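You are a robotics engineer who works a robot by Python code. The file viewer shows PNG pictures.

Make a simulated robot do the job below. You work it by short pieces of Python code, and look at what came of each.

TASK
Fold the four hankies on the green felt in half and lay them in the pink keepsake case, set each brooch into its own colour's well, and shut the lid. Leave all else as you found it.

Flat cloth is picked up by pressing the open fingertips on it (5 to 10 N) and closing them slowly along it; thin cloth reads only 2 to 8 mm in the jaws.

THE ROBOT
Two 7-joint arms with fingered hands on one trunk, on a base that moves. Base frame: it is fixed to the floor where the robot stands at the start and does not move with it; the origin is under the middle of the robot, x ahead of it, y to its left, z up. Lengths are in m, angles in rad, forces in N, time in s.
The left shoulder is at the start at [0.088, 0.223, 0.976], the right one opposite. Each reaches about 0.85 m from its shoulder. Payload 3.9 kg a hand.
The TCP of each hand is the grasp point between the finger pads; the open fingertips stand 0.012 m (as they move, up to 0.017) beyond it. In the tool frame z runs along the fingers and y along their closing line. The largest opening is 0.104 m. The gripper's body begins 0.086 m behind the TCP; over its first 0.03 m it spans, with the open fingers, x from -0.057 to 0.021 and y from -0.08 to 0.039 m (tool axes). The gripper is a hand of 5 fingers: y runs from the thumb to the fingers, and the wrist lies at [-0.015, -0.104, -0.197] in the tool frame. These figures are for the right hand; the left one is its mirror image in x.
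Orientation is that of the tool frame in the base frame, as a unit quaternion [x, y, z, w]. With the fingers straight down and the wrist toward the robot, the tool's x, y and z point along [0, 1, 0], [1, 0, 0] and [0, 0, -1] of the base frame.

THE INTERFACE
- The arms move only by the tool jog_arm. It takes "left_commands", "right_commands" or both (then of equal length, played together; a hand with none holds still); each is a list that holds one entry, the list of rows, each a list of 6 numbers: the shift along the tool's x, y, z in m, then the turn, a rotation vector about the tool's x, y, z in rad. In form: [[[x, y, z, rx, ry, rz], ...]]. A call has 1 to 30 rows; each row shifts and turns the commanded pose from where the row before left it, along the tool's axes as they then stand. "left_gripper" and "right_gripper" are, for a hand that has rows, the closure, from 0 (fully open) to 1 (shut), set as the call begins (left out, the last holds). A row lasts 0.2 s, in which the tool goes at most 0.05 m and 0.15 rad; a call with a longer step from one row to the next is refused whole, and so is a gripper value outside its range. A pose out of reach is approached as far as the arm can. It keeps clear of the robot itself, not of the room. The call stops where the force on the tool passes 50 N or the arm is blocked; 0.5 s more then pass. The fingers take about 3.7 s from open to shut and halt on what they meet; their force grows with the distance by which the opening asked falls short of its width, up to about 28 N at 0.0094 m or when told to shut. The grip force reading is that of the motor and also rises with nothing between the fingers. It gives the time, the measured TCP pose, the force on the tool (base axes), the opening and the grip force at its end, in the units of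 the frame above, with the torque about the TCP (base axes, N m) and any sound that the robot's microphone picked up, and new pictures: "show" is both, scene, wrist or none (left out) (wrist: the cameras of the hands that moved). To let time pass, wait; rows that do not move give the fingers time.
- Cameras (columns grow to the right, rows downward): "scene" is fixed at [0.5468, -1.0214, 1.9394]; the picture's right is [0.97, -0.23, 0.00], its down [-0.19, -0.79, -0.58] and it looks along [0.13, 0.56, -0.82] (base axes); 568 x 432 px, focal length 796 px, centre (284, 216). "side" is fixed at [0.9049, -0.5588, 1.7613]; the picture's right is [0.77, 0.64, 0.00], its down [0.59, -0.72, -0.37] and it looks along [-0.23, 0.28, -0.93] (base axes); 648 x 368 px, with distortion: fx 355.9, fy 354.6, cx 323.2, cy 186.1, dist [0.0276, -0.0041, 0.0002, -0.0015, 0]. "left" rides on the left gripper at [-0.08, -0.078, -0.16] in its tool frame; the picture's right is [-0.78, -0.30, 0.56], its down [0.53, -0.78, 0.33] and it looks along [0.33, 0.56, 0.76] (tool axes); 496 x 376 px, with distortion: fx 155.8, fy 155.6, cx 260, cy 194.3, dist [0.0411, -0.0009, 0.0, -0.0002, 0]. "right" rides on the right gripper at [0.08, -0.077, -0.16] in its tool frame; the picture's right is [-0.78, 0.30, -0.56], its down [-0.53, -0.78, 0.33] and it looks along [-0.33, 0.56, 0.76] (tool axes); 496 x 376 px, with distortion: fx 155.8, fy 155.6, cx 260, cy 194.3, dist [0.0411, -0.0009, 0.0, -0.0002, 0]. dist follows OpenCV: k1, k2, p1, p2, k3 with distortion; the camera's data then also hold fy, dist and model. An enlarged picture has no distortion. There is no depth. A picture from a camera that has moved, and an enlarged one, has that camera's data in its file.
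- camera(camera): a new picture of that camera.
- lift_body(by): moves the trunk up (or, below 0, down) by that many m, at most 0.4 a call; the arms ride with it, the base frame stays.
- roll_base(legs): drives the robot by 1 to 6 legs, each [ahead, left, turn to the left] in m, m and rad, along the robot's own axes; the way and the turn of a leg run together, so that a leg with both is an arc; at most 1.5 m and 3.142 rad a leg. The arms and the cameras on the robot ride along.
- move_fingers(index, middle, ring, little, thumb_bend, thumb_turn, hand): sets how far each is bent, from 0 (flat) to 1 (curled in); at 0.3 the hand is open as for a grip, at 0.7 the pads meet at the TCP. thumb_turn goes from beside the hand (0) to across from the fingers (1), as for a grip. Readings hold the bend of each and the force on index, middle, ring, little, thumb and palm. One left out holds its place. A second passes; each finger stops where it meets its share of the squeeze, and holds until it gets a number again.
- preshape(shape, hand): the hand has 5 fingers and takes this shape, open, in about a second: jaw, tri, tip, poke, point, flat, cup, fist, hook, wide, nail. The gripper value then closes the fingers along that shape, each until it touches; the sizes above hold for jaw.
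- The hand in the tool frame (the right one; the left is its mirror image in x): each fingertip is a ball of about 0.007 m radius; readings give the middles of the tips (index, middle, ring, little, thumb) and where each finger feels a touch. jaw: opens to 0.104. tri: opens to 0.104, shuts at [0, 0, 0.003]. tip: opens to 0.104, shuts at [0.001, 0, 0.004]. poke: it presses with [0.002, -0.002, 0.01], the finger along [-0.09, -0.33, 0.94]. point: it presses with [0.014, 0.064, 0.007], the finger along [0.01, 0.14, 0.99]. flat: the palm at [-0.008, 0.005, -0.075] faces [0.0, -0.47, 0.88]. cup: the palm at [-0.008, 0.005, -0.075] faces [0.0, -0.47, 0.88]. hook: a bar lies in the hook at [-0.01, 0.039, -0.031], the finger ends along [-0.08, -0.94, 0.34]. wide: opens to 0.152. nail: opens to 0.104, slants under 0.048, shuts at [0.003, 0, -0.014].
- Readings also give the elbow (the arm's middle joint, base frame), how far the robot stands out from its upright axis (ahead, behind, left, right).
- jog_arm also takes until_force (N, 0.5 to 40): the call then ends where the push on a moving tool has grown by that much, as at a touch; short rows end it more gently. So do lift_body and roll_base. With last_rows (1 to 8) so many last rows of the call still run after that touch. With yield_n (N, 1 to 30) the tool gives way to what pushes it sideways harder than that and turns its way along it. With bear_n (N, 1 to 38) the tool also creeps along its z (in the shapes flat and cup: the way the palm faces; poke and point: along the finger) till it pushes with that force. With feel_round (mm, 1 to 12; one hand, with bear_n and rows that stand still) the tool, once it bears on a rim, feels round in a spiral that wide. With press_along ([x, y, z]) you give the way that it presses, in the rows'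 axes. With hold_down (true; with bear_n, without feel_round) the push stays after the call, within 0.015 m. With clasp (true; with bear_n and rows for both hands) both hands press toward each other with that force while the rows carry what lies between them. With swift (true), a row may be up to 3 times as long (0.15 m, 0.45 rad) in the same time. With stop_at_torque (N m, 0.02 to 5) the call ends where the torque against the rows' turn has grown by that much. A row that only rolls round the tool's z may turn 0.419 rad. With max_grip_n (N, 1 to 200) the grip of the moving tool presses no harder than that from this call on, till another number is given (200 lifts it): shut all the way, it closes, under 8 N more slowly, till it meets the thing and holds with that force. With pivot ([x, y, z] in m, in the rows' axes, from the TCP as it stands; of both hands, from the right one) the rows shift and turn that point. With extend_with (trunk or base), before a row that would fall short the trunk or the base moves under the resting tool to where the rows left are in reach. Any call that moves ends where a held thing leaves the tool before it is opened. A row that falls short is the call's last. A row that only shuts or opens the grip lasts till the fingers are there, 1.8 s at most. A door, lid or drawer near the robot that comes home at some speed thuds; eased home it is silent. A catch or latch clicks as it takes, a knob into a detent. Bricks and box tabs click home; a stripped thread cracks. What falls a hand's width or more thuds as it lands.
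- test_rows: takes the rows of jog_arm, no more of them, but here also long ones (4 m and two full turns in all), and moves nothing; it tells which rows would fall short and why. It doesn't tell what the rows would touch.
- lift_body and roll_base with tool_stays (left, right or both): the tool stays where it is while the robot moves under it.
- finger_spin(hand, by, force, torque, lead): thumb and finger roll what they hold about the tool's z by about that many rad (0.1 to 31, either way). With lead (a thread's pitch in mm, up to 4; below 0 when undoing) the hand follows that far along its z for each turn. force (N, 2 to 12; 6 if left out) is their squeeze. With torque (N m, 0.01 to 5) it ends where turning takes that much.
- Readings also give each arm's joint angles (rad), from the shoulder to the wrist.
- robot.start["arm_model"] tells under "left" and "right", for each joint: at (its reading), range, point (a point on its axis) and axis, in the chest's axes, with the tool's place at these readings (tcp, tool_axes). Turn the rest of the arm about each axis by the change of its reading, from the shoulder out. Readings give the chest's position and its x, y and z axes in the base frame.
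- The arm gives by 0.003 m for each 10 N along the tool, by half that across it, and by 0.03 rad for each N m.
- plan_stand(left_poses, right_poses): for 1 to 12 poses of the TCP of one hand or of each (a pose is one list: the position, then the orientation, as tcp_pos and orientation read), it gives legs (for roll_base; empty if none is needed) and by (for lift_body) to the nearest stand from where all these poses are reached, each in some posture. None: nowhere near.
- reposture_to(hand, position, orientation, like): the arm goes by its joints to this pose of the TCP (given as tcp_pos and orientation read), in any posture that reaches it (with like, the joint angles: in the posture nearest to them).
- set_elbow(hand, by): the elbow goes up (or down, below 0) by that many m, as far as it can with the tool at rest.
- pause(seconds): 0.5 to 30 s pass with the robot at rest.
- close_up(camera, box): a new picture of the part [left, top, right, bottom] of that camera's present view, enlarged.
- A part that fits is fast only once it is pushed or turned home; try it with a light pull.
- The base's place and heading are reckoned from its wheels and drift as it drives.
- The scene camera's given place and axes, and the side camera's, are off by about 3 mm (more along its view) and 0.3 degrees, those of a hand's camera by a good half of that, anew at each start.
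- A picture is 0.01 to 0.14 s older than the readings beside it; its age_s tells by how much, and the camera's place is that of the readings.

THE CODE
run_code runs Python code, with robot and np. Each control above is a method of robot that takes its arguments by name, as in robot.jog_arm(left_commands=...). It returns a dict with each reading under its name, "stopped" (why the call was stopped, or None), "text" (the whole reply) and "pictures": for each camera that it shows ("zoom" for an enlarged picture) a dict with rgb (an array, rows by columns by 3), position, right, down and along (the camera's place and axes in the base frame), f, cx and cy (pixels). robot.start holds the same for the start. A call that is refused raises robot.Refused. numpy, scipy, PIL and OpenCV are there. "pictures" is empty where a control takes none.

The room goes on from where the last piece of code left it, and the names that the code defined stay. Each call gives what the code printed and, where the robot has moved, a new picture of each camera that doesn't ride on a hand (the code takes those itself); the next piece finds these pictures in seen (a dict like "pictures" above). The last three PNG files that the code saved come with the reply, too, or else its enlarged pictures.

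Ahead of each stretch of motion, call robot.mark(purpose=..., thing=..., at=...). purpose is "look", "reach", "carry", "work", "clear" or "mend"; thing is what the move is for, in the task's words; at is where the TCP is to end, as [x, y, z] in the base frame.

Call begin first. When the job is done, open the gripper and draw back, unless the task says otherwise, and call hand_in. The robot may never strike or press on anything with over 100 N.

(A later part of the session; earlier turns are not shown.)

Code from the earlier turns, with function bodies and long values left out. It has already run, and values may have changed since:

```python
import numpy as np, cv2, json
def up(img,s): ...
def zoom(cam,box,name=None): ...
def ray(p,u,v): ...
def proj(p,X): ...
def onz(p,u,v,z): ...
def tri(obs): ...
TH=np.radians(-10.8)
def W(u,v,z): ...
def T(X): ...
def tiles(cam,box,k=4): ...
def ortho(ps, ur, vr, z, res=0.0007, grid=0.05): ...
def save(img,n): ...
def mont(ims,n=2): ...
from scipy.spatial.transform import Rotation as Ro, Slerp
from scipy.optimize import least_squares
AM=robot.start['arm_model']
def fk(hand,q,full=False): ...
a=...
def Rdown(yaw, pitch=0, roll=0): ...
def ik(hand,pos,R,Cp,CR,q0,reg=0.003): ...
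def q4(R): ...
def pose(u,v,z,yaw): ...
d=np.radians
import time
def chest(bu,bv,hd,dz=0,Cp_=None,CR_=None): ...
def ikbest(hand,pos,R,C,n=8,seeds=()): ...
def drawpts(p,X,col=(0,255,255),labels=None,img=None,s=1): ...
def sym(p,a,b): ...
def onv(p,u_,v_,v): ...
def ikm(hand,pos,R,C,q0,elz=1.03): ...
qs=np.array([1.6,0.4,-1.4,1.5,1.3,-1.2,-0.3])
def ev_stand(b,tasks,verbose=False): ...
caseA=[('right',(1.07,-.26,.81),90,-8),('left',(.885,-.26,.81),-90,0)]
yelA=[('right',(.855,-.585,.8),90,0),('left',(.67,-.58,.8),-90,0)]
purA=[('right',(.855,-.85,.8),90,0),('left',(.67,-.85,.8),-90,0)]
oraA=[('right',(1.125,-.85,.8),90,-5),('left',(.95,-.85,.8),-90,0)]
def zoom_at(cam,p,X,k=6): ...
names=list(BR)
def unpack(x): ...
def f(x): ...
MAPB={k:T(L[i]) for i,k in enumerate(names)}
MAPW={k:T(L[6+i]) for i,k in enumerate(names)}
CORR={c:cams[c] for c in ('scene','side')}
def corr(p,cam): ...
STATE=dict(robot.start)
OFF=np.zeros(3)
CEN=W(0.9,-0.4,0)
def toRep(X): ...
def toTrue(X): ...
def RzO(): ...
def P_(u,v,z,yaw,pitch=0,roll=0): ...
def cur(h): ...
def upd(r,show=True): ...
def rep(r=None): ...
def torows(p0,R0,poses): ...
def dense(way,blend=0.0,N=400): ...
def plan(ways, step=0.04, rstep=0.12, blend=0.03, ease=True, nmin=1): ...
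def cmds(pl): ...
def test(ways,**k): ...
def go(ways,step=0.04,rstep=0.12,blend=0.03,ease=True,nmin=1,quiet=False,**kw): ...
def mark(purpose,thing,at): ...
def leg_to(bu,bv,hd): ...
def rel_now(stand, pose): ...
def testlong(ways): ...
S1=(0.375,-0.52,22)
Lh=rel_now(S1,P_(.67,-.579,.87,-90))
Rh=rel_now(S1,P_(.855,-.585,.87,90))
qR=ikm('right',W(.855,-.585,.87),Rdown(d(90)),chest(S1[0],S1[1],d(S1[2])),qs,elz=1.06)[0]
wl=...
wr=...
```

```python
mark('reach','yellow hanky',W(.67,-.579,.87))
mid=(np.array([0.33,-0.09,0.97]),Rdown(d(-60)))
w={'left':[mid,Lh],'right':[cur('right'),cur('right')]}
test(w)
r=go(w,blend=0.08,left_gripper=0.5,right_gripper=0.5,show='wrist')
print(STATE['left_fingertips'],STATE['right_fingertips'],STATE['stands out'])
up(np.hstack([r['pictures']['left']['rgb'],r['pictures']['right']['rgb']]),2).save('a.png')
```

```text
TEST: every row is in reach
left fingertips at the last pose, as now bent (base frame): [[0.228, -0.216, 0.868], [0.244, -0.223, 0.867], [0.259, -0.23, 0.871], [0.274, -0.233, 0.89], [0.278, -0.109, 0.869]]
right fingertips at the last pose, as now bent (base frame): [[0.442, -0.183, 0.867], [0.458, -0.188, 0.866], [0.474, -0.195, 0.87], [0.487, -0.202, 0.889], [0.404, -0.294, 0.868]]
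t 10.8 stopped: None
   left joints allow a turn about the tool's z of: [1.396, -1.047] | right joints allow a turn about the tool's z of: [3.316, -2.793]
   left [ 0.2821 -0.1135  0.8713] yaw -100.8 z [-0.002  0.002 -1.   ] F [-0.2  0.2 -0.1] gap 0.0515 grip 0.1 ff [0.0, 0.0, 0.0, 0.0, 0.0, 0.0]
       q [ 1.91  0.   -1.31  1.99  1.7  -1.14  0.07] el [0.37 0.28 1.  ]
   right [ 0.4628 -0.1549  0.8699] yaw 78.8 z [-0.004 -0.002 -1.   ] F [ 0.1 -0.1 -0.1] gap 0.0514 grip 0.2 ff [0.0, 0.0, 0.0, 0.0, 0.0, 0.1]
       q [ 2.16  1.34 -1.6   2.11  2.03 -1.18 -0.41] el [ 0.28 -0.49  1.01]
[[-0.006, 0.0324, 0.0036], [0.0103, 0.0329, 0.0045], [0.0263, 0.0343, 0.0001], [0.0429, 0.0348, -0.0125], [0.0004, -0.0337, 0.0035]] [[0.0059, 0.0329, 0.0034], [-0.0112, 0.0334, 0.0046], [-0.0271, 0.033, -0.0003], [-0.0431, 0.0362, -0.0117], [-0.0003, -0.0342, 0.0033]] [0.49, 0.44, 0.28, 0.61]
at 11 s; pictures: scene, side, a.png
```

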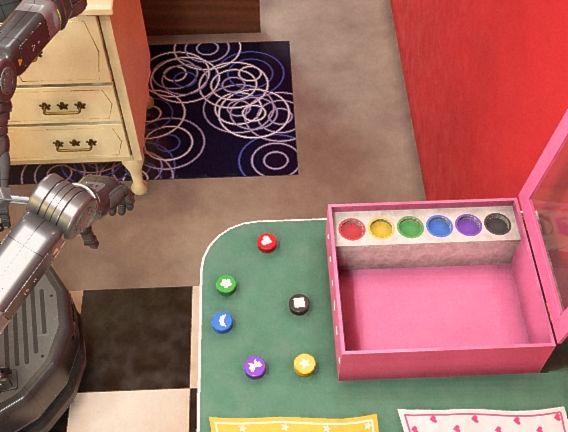

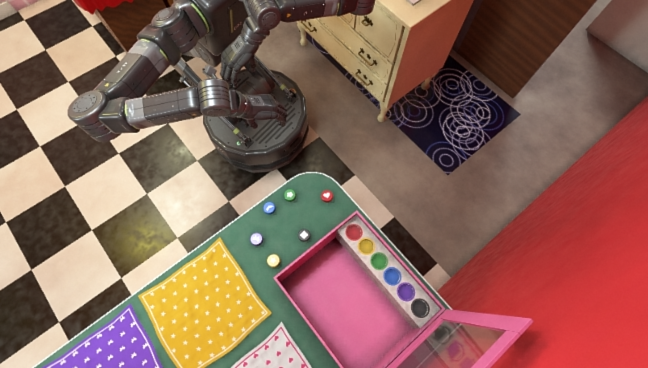

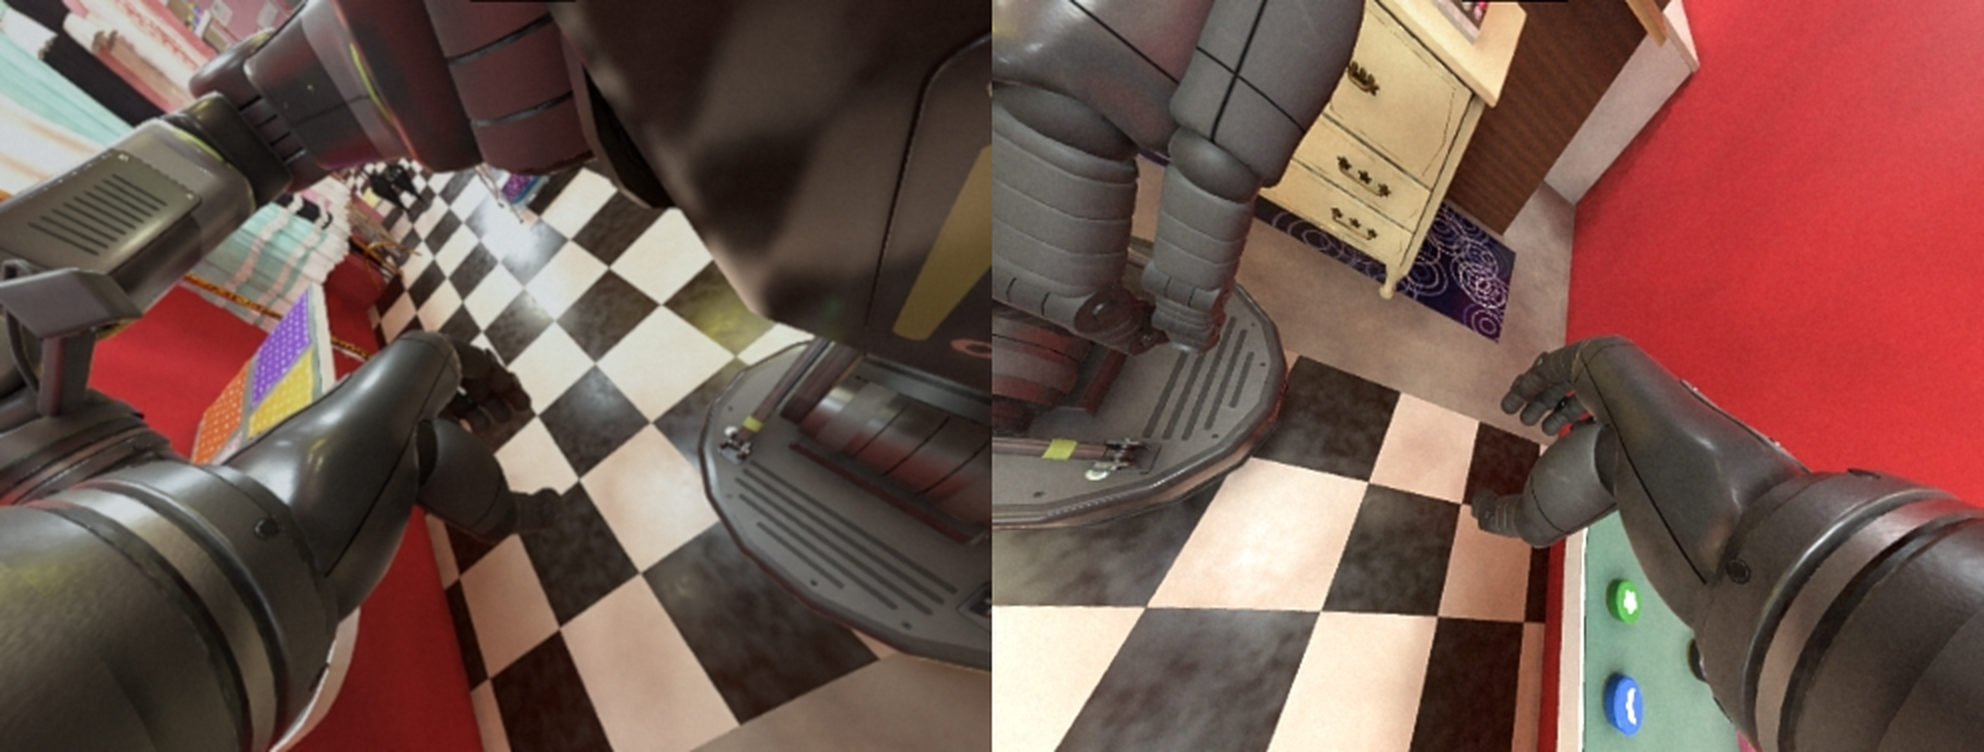

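```python
z=zoom('left',[50,70,230,210]); z2=zoom('left',[0,0,200,150])
up(z['rgb'],2).save('a.png'); up(z2['rgb'],2).save('b.png')
print({k:v for k,v in z.items() if k!='rgb'}); print(T(z['position']))
zL1=z
```

```text
{'position': array([ 0.2097, -0.0643,  1.0314]), 'right': array([-0.6154,  0.5599, -0.5549]), 'down': array([ 0.7811,  0.5275, -0.3339]), 'along': array([ 0.1058, -0.6389, -0.762 ]), 'f': 426.6, 'cx': 558.1, 'cy': 332.2, 'age_s': 0.025}
[ 0.218  -0.0239  1.0314]
at 11 s; pictures: a.png, b.png
```

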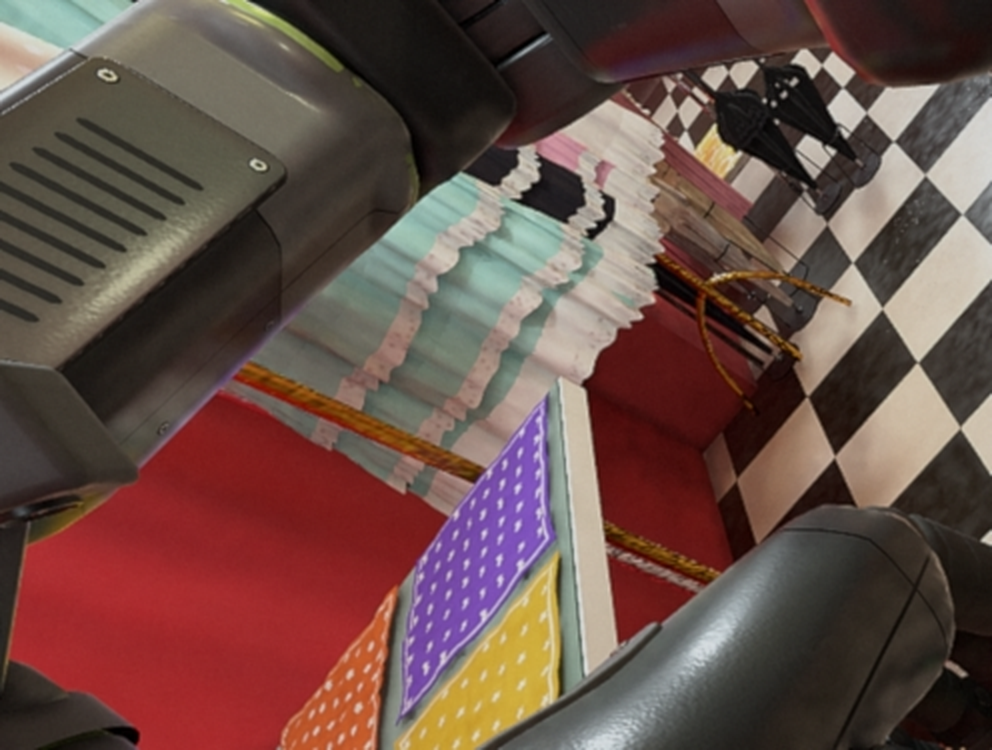

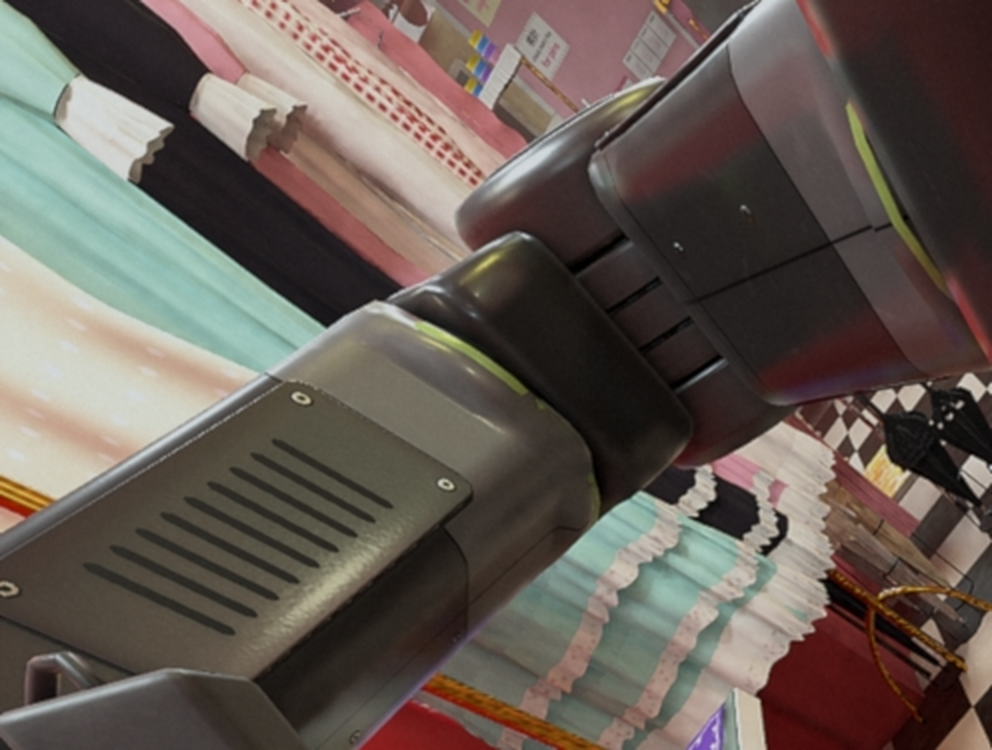

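```python
for uv in [(240,372),(480,473),(610,530),(712,575)]:
    o,dd=ray(zL1,uv[0]/2,uv[1]/2); dT=T(dd); oT=T(o)
    print('pole dir',dT[:2]/np.linalg.norm(dT[:2]),[ (v,(oT+dT*(v-oT[1])/dT[1]).round(3)) for v in (-1.06,-1.15)])
for n,uv,zz in [('far foot1',(848,302),0),('far foot2',(752,405),0),('table corner',(560,379),.781),('purple nr',(550,393),.783),('purple nl',(553,540),.783),('purple fl',(398,722),.783),('purple fr',(412,575),.783),('orange nr',(398,588),.783),('yel nr',(558,555),.783)]:
    print(n,T(onz(zL1,uv[0]/2,uv[1]/2,zz)))
print('near foot',T(onz(a,167,266,0)))
for uv in [(287,192),(296,188),(250,192)]:
    o,dd=ray(a,*uv); dT=T(dd); oT=T(o); print([(v,(oT+dT*(v-oT[1])/dT[1]).round(3)) for v in (-1.06,-1.15)])
print(robot.test_rows(left_commands=[[[0,0,0,0,0,0]]])['text'])
```

```text
pole dir [ 0.4913 -0.871 ] [(-1.06, array([ 0.803, -1.06 ,  0.969])), (-1.15, array([ 0.853, -1.15 ,  0.963]))]
pole dir [ 0.487  -0.8734] [(-1.06, array([ 0.796, -1.06 ,  0.769])), (-1.15, array([ 0.846, -1.15 ,  0.747]))]
pole dir [ 0.4858 -0.8741] [(-1.06, array([ 0.794, -1.06 ,  0.625])), (-1.15, array([ 0.844, -1.15 ,  0.59 ]))]
pole dir [ 0.4849 -0.8746] [(-1.06, array([ 0.792, -1.06 ,  0.487])), (-1.15, array([ 0.842, -1.15 ,  0.44 ]))]
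far foot1 [ 0.5946 -2.3994  0.    ]
far foot2 [ 1.0051 -2.4473  0.    ]
table corner [ 0.6194 -0.99    0.781 ]
purple nr [ 0.6342 -0.9807  0.783 ]
purple nl [ 0.6436 -0.7336  0.783 ]
purple fl [ 0.8956 -0.7506  0.783 ]
purple fr [ 0.9005 -0.9806  0.783 ]
orange nr [ 0.9313 -0.9923  0.783 ]
yel nr [ 0.638  -0.7055  0.783 ]
Traceback (most recent call last):
  File "code19", line 7, in <module>
    print('near foot',T(onz(a,167,266,0)))
                        ~~~^^^^^^^^^^^^^
  File "code3", line 21, in onz
    o,d=ray(p,u,v); return o+d*(z-o[2])/d[2]
        ~~~^^^^^^^
  File "code3", line 3, in ray
    fx=p['f']; fy=p.get('fy',fx)
       ~^^^^^
IndexError: only integers, slices (`:`), ellipsis (`...`), numpy.newaxis (`None`) and integer or boolean arrays are valid indices
at 11 s; pictures: none, as the robot has not moved
```

```python
for n,uv in [('mint cuff',(170,130)),('cream edge',(270,375)),('cream edge2',(0,240)),('mint edge',(330,325))]:
    o,dd=ray(z2,uv[0]/2,uv[1]/2); dT=T(dd); oT=T(o); print(n,[(oT+dT*(v-oT[1])/dT[1]).round(2) for v in (-1.12,-1.2,-1.3)])
for n,uv in [('skirt',(600,345)),('skirt',(650,300)),('skirt far',(410,490)),('skirt far',(320,445))]:
    o,dd=ray(zL1,uv[0]/2,uv[1]/2); dT=T(dd); oT=T(o); print(n,[(oT+dT*(v-oT[1])/dT[1]).round(2) for v in (-1.12,-1.2,-1.3)])
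POLE=np.array([0.80,-1.068])
def armpts(hand,q,C):
    p,a,P=fk(hand,q,True); P=(C[1]@P.T).T+C[0]; p=C[1]@p+C[0]
    pts_=[];rs=[]
    for A,B,r0,r1,n in [(P[1],P[3],.06,.065,4),(P[3],P[5],.06,.05,7),(P[5],P[6]+(p-P[6])*0.4,.05,.045,3)]:
        for s_ in np.linspace(0,1,n): pts_.append(A+(B-A)*s_); rs.append(r0+(r1-r0)*s_)
    pts_+= [P[3],P[5]]; rs+=[.08,.065]
    return T(np.array(pts_)),np.array(rs)
def clear(hand,q,C):
    X,r=armpts(hand,q,C)
    pole=np.linalg.norm(X[:,:2]-POLE,axis=1)-r-0.014
    dress=np.hypot(np.maximum(0.5-X[:,0],0),np.maximum(X[:,1]+1.13,0))-r
    table=np.hypot(np.maximum(0.62-X[:,0],0),np.maximum(X[:,2]-0.781,0))-r
    wall=1.215-X[:,0]-r
    return np.array([pole.min(),dress.min(),table.min(),wall.min()])
def ikc(hand,pos,R,C,q0,want=0.06):
    lo,hi=np.array(AM[hand]['range']).T; mid=(lo+hi)/2; hw=(hi-lo)/2
    pc=C[1].T@(pos-C[0]); Rc=C[1].T@R
    def f(q):
        p,a=fk(hand,q); c=clear(hand,q,C)
        return np.r_[p-pc,0.2*Ro.from_matrix(a@Rc.T).as_rotvec(),0.002*((q-mid)/hw)**3,0.05*np.maximum(want-c[:3],0)]
    s=least_squares(f,np.clip(q0,lo+.03,hi-.03),bounds=(lo+0.02,hi-0.02),max_nfev=25)
    return s.x,np.linalg.norm(s.fun[:6]),np.min(np.minimum(s.x-lo,hi-s.x)),clear(hand,s.x,C)
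qup=np.array([2.4,0.5,-2.2,1.5,1.8,-0.9,-0.3])
def ev2(b,tasks,verbose=False):
    C=chest(b[0],b[1],d(b[2])); ms=[];cs=[]
    for hand,P,yaw,roll in tasks:
        best=None
        for q0 in ((qs,qup) if hand=='right' else (qs,)):
            q,e,m,c=ikc(hand,W(*P),Rdown(d(yaw),0,d(roll)),C,q0); m=m if e<0.002 else -e
            sc_=min(m/0.25,c[:3].min()/0.06)
            if best is None or sc_>best[0]: best=(sc_,q,m,c)
        ms.append(best[2]); cs.append(best[3][:3].min())
        if verbose: print(hand,P,best[1].round(2),round(best[2],2),best[3].round(3),T(C[1]@fk(hand,best[1],True)[2][3]+C[0]).round(2))
    return np.array(ms),np.array(cs)
purB=[('left',(.86,-.865,.8),-90,0),('right',(.67,-.858,.8),90,0)]
oraB=[('left',(1.125,-.865,.8),-90,5),('right',(.955,-.86,.8),90,0)]
t0=time.time()
for nm,tk,us,vs,hs in [('purB',purB,(0.32,0.38),(-0.5,-0.6),(-35,-20)),('oraB',oraB,(0.44,0.48),(-0.45,-0.55),(-35,-20)),('purA',purA,(0.32,0.38),(-0.6,-0.7),(-20,-5)),('oraA',oraA,(0.46,0.5),(-0.52,-0.6),(-15,-5))]:
    res=[]
    for bu in us:
        for bv in vs:
            for hd in hs:
                m,c=ev2((bu,bv,hd),tk); res.append((round(float(min(m.min()/.25,c.min()/.06)),2),(bu,bv,hd),m.round(2),c.round(3)))
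    res.sort(key=lambda x:-x[0]); print(nm)
    for r_ in res[:4]: print('  ',r_)
print(time.time()-t0)
```

```text
mint cuff [array([ 0.51, -1.12,  1.22]), array([ 0.53, -1.2 ,  1.23]), array([ 0.56, -1.3 ,  1.25])]
cream edge [array([ 0.63, -1.12,  1.14]), array([ 0.66, -1.2 ,  1.14]), array([ 0.7 , -1.3 ,  1.15])]
cream edge2 [array([ 0.65, -1.12,  1.26]), array([ 0.68, -1.2 ,  1.28]), array([ 0.72, -1.3 ,  1.3 ])]
mint edge [array([ 0.57, -1.12,  1.12]), array([ 0.59, -1.2 ,  1.13]), array([ 0.62, -1.3 ,  1.14])]
skirt [array([ 0.61, -1.12,  0.74]), array([ 0.64, -1.2 ,  0.71]), array([ 0.68, -1.3 ,  0.69])]
skirt [array([ 0.53, -1.12,  0.72]), array([ 0.56, -1.2 ,  0.7 ]), array([ 0.59, -1.3 ,  0.67])]
skirt far [array([ 0.89, -1.12,  0.8 ]), array([ 0.94, -1.2 ,  0.78]), array([ 1.  , -1.3 ,  0.76])]
skirt far [array([ 0.88, -1.12,  0.88]), array([ 0.93, -1.2 ,  0.87]), array([ 0.99, -1.3 ,  0.86])]
purB
   (1.1, (0.32, -0.5, -35), array([0.75, 0.48]), array([0.066, 0.066]))
   (0.85, (0.38, -0.5, -35), array([0.77, 0.54]), array([0.066, 0.051]))
   (0.76, (0.32, -0.5, -20), array([0.29, 0.63]), array([0.066, 0.046]))
   (0.64, (0.38, -0.5, -20), array([0.36, 0.53]), array([0.066, 0.038]))
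oraB
   (0.87, (0.44, -0.55, -35), array([0.74, 0.31]), array([0.066, 0.052]))
   (0.84, (0.48, -0.45, -35), array([0.21, 0.25]), array([0.066, 0.066]))
   (0.5, (0.48, -0.55, -35), array([0.82, 0.24]), array([0.066, 0.03 ]))
   (0.06, (0.48, -0.55, -20), array([0.25, 0.02]), array([0.066, 0.004]))
purA
   (0.5, (0.32, -0.6, -20), array([0.29, 0.57]), array([0.03 , 0.066]))
   (0.08, (0.32, -0.6, -5), array([0.02, 0.35]), array([0.012, 0.066]))
   (0.08, (0.38, -0.6, -20), array([0.02, 0.46]), array([0.007, 0.066]))
   (-0.11, (0.32, -0.7, -20), array([0.18, 0.27]), array([-0.006,  0.066]))
oraA
   (0.83, (0.46, -0.6, -5), array([0.21, 0.34]), array([0.052, 0.066]))
   (0.63, (0.5, -0.6, -15), array([0.26, 0.6 ]), array([0.038, 0.066]))
   (0.59, (0.5, -0.52, -15), array([0.15, 0.35]), array([0.066, 0.066]))
   (0.36, (0.5, -0.52, -5), array([0.24, 0.09]), array([0.049, 0.066]))
7.0820136070251465
at 11 s; pictures: none, as the robot has not moved
```

```python
for S_ in [(0.385,-0.42,8),(0.385,-0.42,12),(0.37,-0.42,14),(0.39,-0.40,6),(0.38,-0.45,14)]:
    C=chest(S_[0],S_[1],d(S_[2])); q=ikm('right',W(.855,-.585,.8),Rdown(d(90)),C,qs,elz=0.98)
    print(S_,np.round(ev_stand(S_,yelA+caseA),2),q[0].round(2),T(q[3]).round(2),clear('right',q[0],C).round(3))
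    testlong({'left':[rel_now(S_,x) for x in wl],'right':[rel_now(S_,x) for x in wr]})
```

```text
(0.385, -0.42, 8) [0.52 0.34 0.34 0.69] [ 1.78  1.23 -1.42  1.99  2.01 -1.16 -0.75] [ 0.67 -0.91  0.97] [0.112 0.138 0.066 0.28 ]
TEST: every row is in reach
(0.385, -0.42, 12) [0.47 0.27 0.52 0.67] [ 1.72  1.35 -1.36  2.04  2.01 -1.17 -0.75] [ 0.67 -0.91  0.97] [0.112 0.139 0.066 0.28 ]
TEST: every row is in reach
(0.37, -0.42, 14) [0.51 0.25 0.53 0.65] [ 1.7   1.38 -1.33  2.    2.02 -1.18 -0.77] [ 0.66 -0.91  0.97] [0.121 0.144 0.066 0.28 ]
TEST: every row is in reach
(0.39, -0.4, 6) [0.54 0.31 0.36 0.72] [ 1.78  1.23 -1.42  1.97  2.03 -1.19 -0.8 ] [ 0.65 -0.9   0.97] [0.128 0.149 0.066 0.28 ]
TEST: every row is in reach
(0.38, -0.45, 14) [0.45 0.33 0.46 0.64] [ 1.74  1.33 -1.37  2.06  1.97 -1.13 -0.67] [ 0.68 -0.93  0.97] [0.088 0.123 0.066 0.28 ]
TEST: every row is in reach
at 11 s; pictures: scene, side
```

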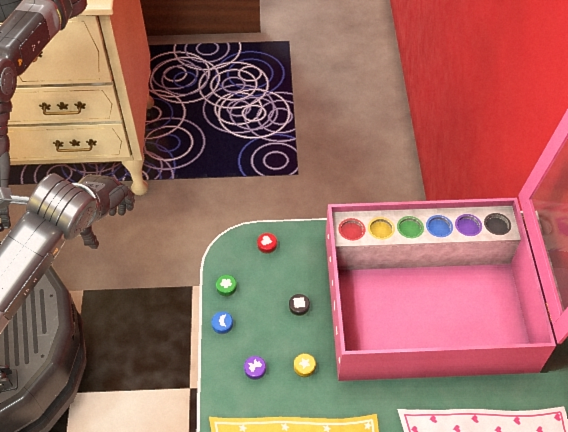

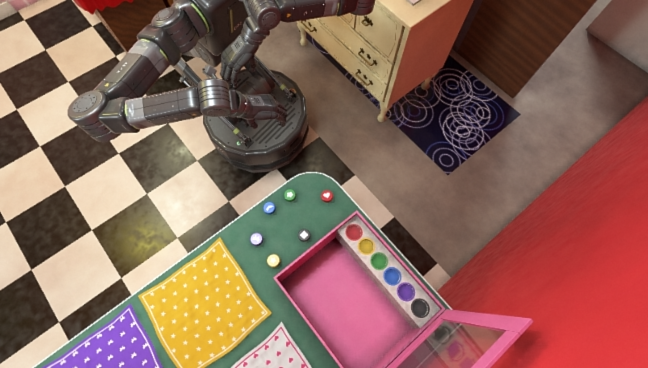

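```python
S1=(0.385,-0.425,10.9)
lg=leg_to(*S1); lg[2]=0.0; print(lg)
mark('reach','yellow hanky',W(.855,-.585,.87))
upd(robot.roll_base(legs=[lg])); print(STATE['robot x, y, heading'])
def wr_():
    return robot.camera(camera='left')['pictures']['left'],robot.camera(camera='right')['pictures']['right']
pl_,pr_=wr_()
up(np.hstack([pl_['rgb'],pr_['rgb']]),2).save('a.png')
```

```text
[0.29302576160768623, -0.49036348747734093, 0.0]
t 14.2 stopped: None
   left [ 0.6518 -0.531   0.8713] yaw -100.9 z [ 0.002 -0.002 -1.   ] F [-0.1  0.2 -0.3] gap 0.0515 grip 0.1 ff [0.1, 0.0, 0.0, 0.0, 0.1, 0.0]
       q [ 1.91  0.01 -1.31  1.99  1.69 -1.14  0.06] el [ 0.74 -0.14  1.  ]
   right [ 0.8323 -0.5721  0.8708] yaw 79.0 z [-0.002 -0.004 -1.   ] F [0.1 0.1 0. ] gap 0.0514 grip 0.0 ff [0.0, 0.0, 0.0, 0.1, 0.0, 0.0]
       q [ 2.16  1.33 -1.6   2.12  2.03 -1.18 -0.41] el [ 0.65 -0.91  1.01]
[0.2858, -0.4813, -0.003]
at 14 s; pictures: scene, side, a.png
```

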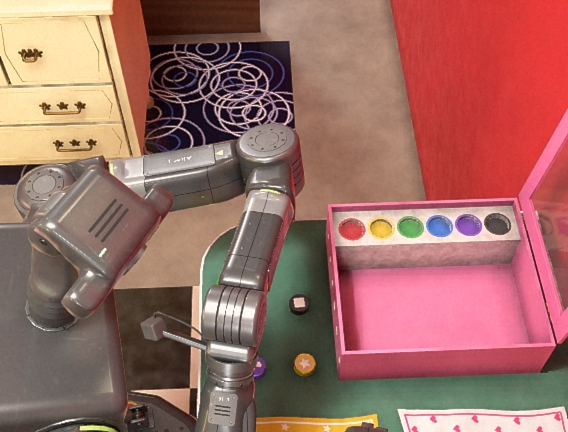

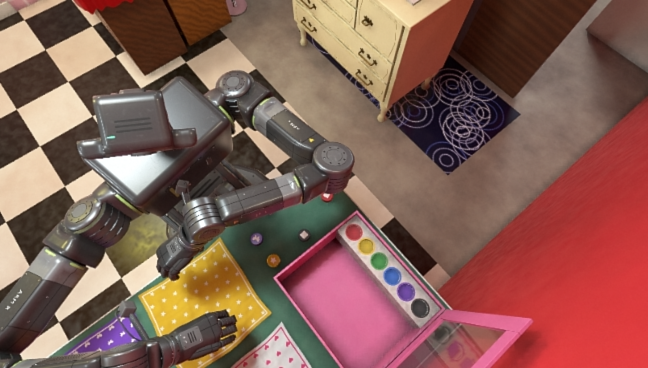

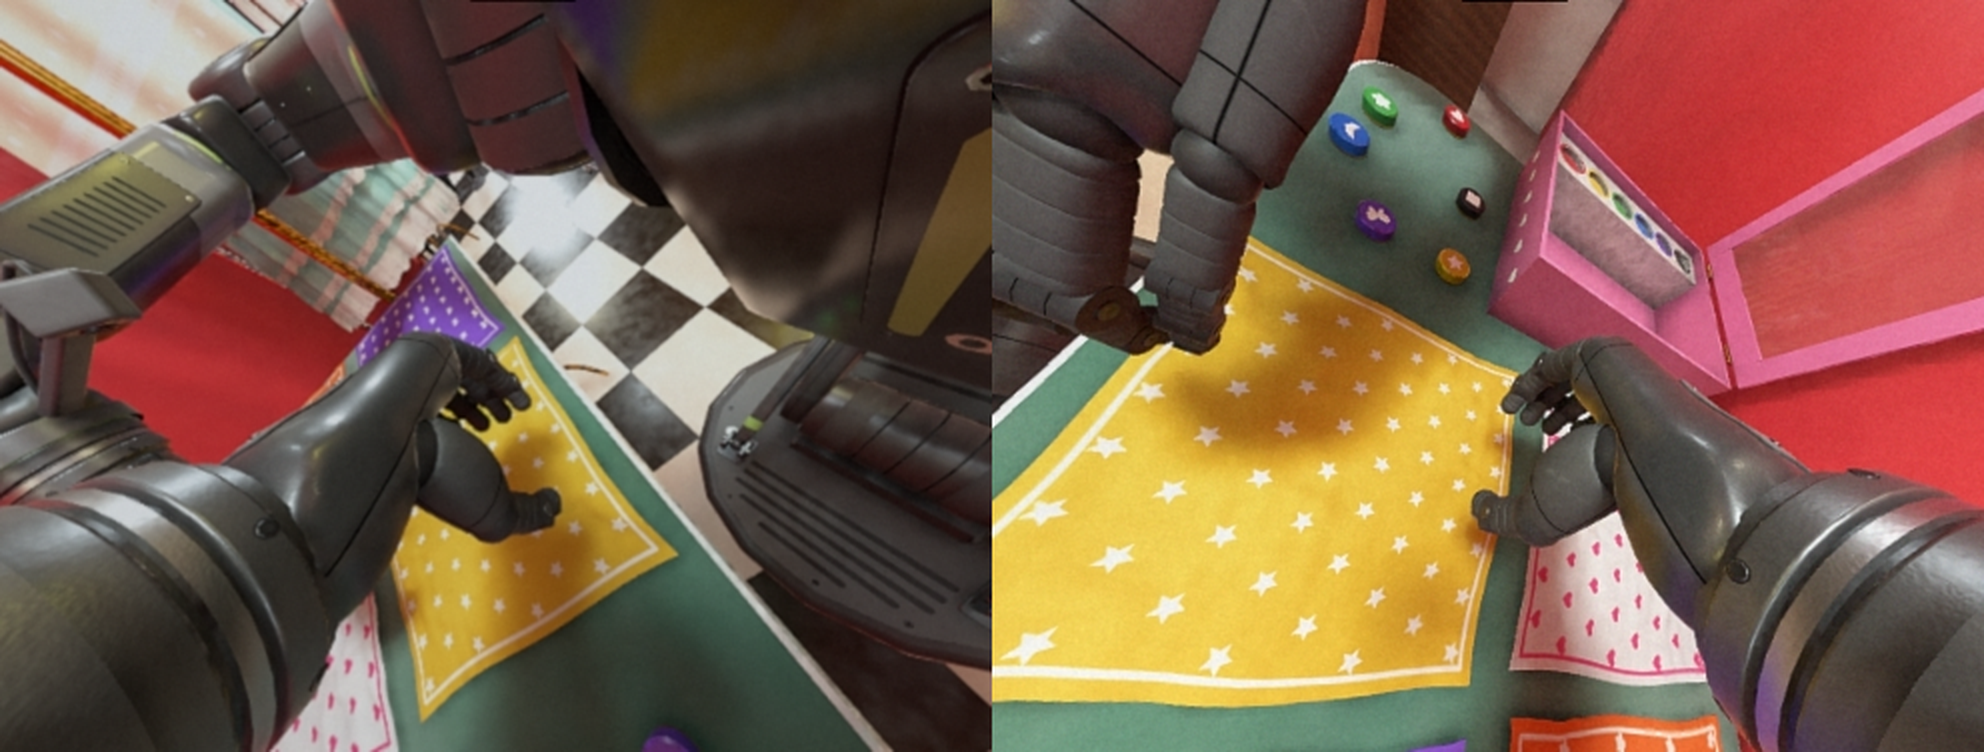

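```python
def true_cam(p):
    q=dict(p); q['position']=toTrue(p['position']); R=RzO().T
    for k in ('right','down','along'): q[k]=R@p[k]
    return q
def patch(cam,p,X,half=0.03,res=0.0003,k=5):
    # p: full picture of the camera as read; X: table coords
    Xw=W(*X)
    if cam in CORR: z=corr(zoom_at(cam,p,Xw,k),cam)
    else: z=true_cam(zoom_at(cam,p,toRep(Xw),k))
    n=int(round(2*half/res))
    im=np.ascontiguousarray(ortho([z],(X[0]-half,X[0]+half),(X[1]-half,X[1]+half),X[2],res,0)[:n,:n])
    return im,z
def cross(im,r=None):
    n=im.shape[0]//2; cv2.drawMarker(im,(n,n),(0,255,255),cv2.MARKER_CROSS,12,1)
    if r: cv2.circle(im,(n,n),int(round(r)),(0,255,255),1)
    return im
ims=[cross(patch('right',pr_,MAPB[k])[0],56) for k in names]+[cross(patch('right',pr_,MAPW[k])[0],74) for k in names]
save(mont(ims,6),'a.png')
save(np.hstack([ortho([true_cam(p)],(0.6,1.0),(-0.8,-0.4),0.783,0.0006) for p in (pl_,pr_)]),'b.png')
```

```text
at 14 s; pictures: a.png, b.png
```

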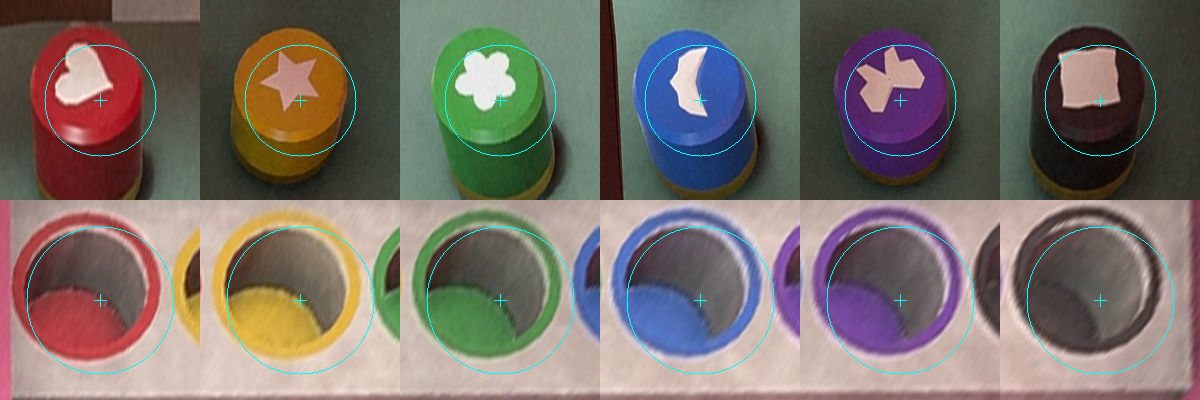

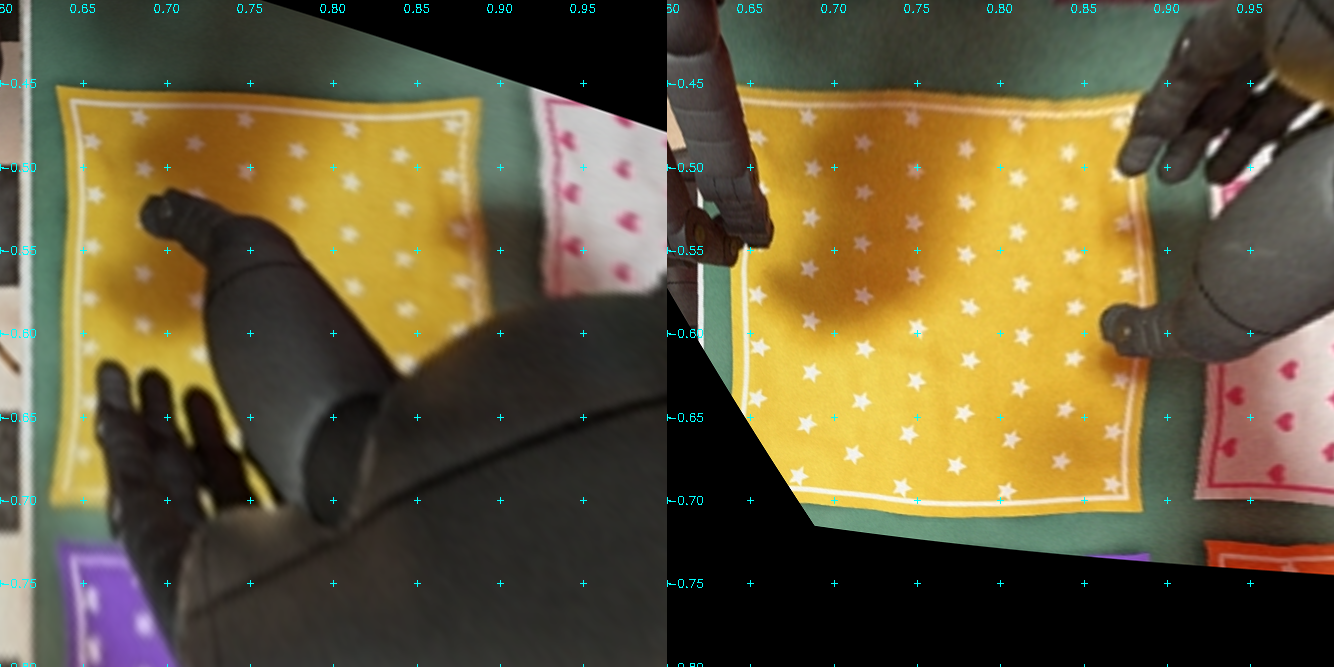

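```python
OFF[:2]=W(-0.0038,0.0035,0)[:2]
mark('reach','yellow hanky',W(.856,-.585,.796))
w={'left':[P_(.672,-.5795,.83,-90),P_(.672,-.5795,.803,-90)],'right':[P_(.857,-.585,.83,90),P_(.857,-.585,.803,90)]}
test(w); go(w,step=0.025,rstep=0.08,blend=0.02)
def still(n,hands=('left','right')): return {h+'_commands':[[[0,0,0,0,0,0]]*n] for h in hands}
mark('work','yellow hanky',W(.856,-.585,.796))
r=upd(robot.jog_arm(**still(6),bear_n=6,show='wrist'))
up(np.hstack([r['pictures']['left']['rgb'],r['pictures']['right']['rgb']]),2).save('a.png')
```

```text
TEST: every row is in reach
left fingertips at the last pose, as now bent (base frame): [[0.537, -0.723, 0.799], [0.553, -0.727, 0.799], [0.569, -0.731, 0.803], [0.583, -0.734, 0.815], [0.555, -0.659, 0.8]]
right fingertips at the last pose, as now bent (base frame): [[0.73, -0.699, 0.798], [0.747, -0.702, 0.798], [0.762, -0.705, 0.802], [0.779, -0.705, 0.814], [0.723, -0.766, 0.799]]
t 15.8 stopped: None
   left joints allow a turn about the tool's z of: [1.396, -0.873] | right joints allow a turn about the tool's z of: [3.142, -2.618]
   left [ 0.6729 -0.5805  0.8023] yaw -89.9 z [-0.002  0.002 -1.   ] F [0.1 0.1 0. ] gap 0.0515 grip 0.1 ff [0.0, 0.0, 0.1, 0.0, 0.0, 0.0]
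       q [ 1.94 -0.1  -1.56  1.93  1.46 -0.92  0.33] el [ 0.74 -0.18  1.01]
   right [ 0.8575 -0.5862  0.8021] yaw 90.1 z [-0.004 -0.002 -1.   ] F [0.3 0.1 0. ] gap 0.0514 grip 0.0 ff [0.0, 0.1, 0.1, 0.0, 0.1, 0.1]
       q [ 2.    1.3  -1.67  2.    2.06 -1.11 -0.78] el [ 0.66 -0.91  0.99]
t 17.5 stopped: None
   left joints allow a turn about the tool's z of: [1.396, -0.873] | right joints allow a turn about the tool's z of: [3.142, -2.793]
   left [ 0.6724 -0.5812  0.792 ] yaw -89.9 z [ 0.001 -0.006 -1.   ] F [0.3 0.8 8.8] gap 0.0515 grip 0.1 ff [0.0, 0.0, 0.0, 0.0, 0.1, 0.1]
       q [ 1.92 -0.1  -1.58  1.93  1.43 -0.9   0.34] el [ 0.74 -0.18  1.  ]
   right [ 0.8578 -0.5858  0.793 ] yaw 90.0 z [-0.     0.004 -1.   ] F [-0.2 -0.6  8.2] gap 0.0517 grip 0.1 ff [0.7, 0.0, 0.1, 0.0, 0.0, 0.0]
       q [ 1.97  1.3  -1.67  2.    2.06 -1.09 -0.8 ] el [ 0.66 -0.91  0.99]
at 18 s; pictures: scene, side, a.png
```

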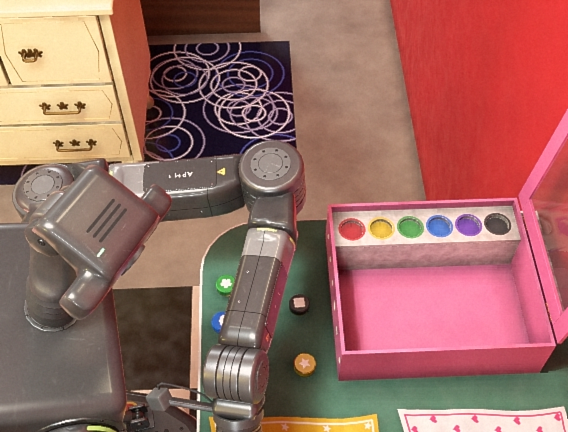

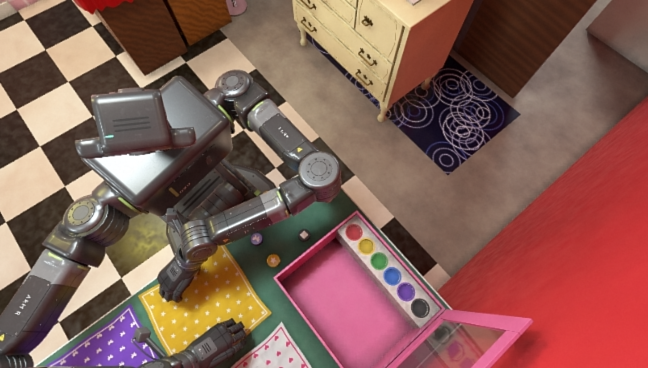

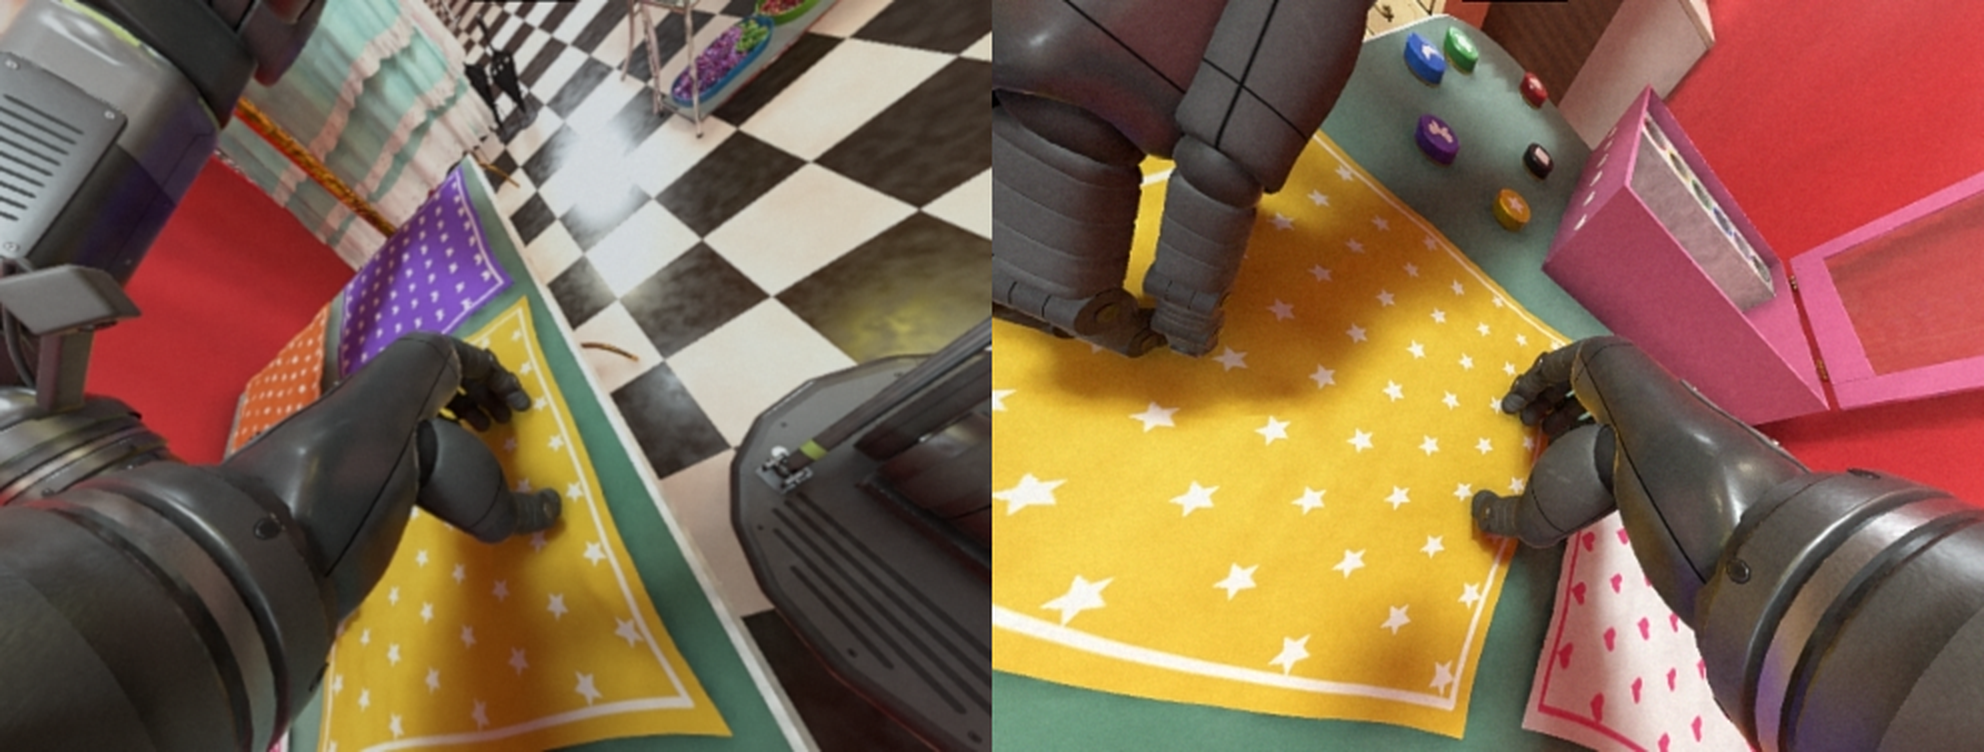

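```python
mark('work','yellow hanky',W(.856,-.585,.793))
r=upd(robot.jog_arm(**still(12),bear_n=7,left_gripper=1.0,right_gripper=1.0,show='wrist'))
print(STATE['left_fingertips'],STATE['right_fingertips'])
def wr_show(r,n='a.png'): up(np.hstack([r['pictures']['left']['rgb'],r['pictures']['right']['rgb']]),2).save(n)
wr_show(r)
save(zoom('side',[120,230,300,368])['rgb'],'b.png')
```

```text
t 23.1 stopped: None
   left joints allow a turn about the tool's z of: [1.396, -0.873] | right joints allow a turn about the tool's z of: [3.142, -2.793]
   left [ 0.6726 -0.5812  0.7912] yaw -89.9 z [-0.001 -0.006 -1.   ] F [0.8 0.8 6.9] gap 0.0046 grip 27.7 ff [0.0, 0.1, 0.0, 0.0, 0.0, 0.1]
       q [ 1.92 -0.09 -1.59  1.93  1.43 -0.9   0.33] el [ 0.74 -0.18  1.  ]
   right [ 0.8577 -0.5862  0.7925] yaw 90.0 z [-0.002 -0.002 -1.   ] F [-1.  -2.2  7.4] gap 0.0 grip 27.5 ff [0.0, 0.0, 0.0, 0.0, 0.0, 0.1]
       q [ 1.97  1.3  -1.67  2.    2.05 -1.09 -0.79] el [ 0.67 -0.91  0.99]
[[-0.0059, 0.0189, 0.0035], [0.0103, -0.0096, -0.0017], [0.0268, 0.0059, 0.0001], [0.0429, 0.0074, -0.0124], [-0.0024, 0.0089, -0.0042]] [[0.0064, 0.002, 0.0048], [-0.0103, -0.0022, 0.0026], [-0.0269, -0.0001, 0.0013], [-0.0432, 0.0013, -0.0123], [0.0009, -0.0088, 0.0019]]
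at 23 s; pictures: scene, side, a.png, b.png
```

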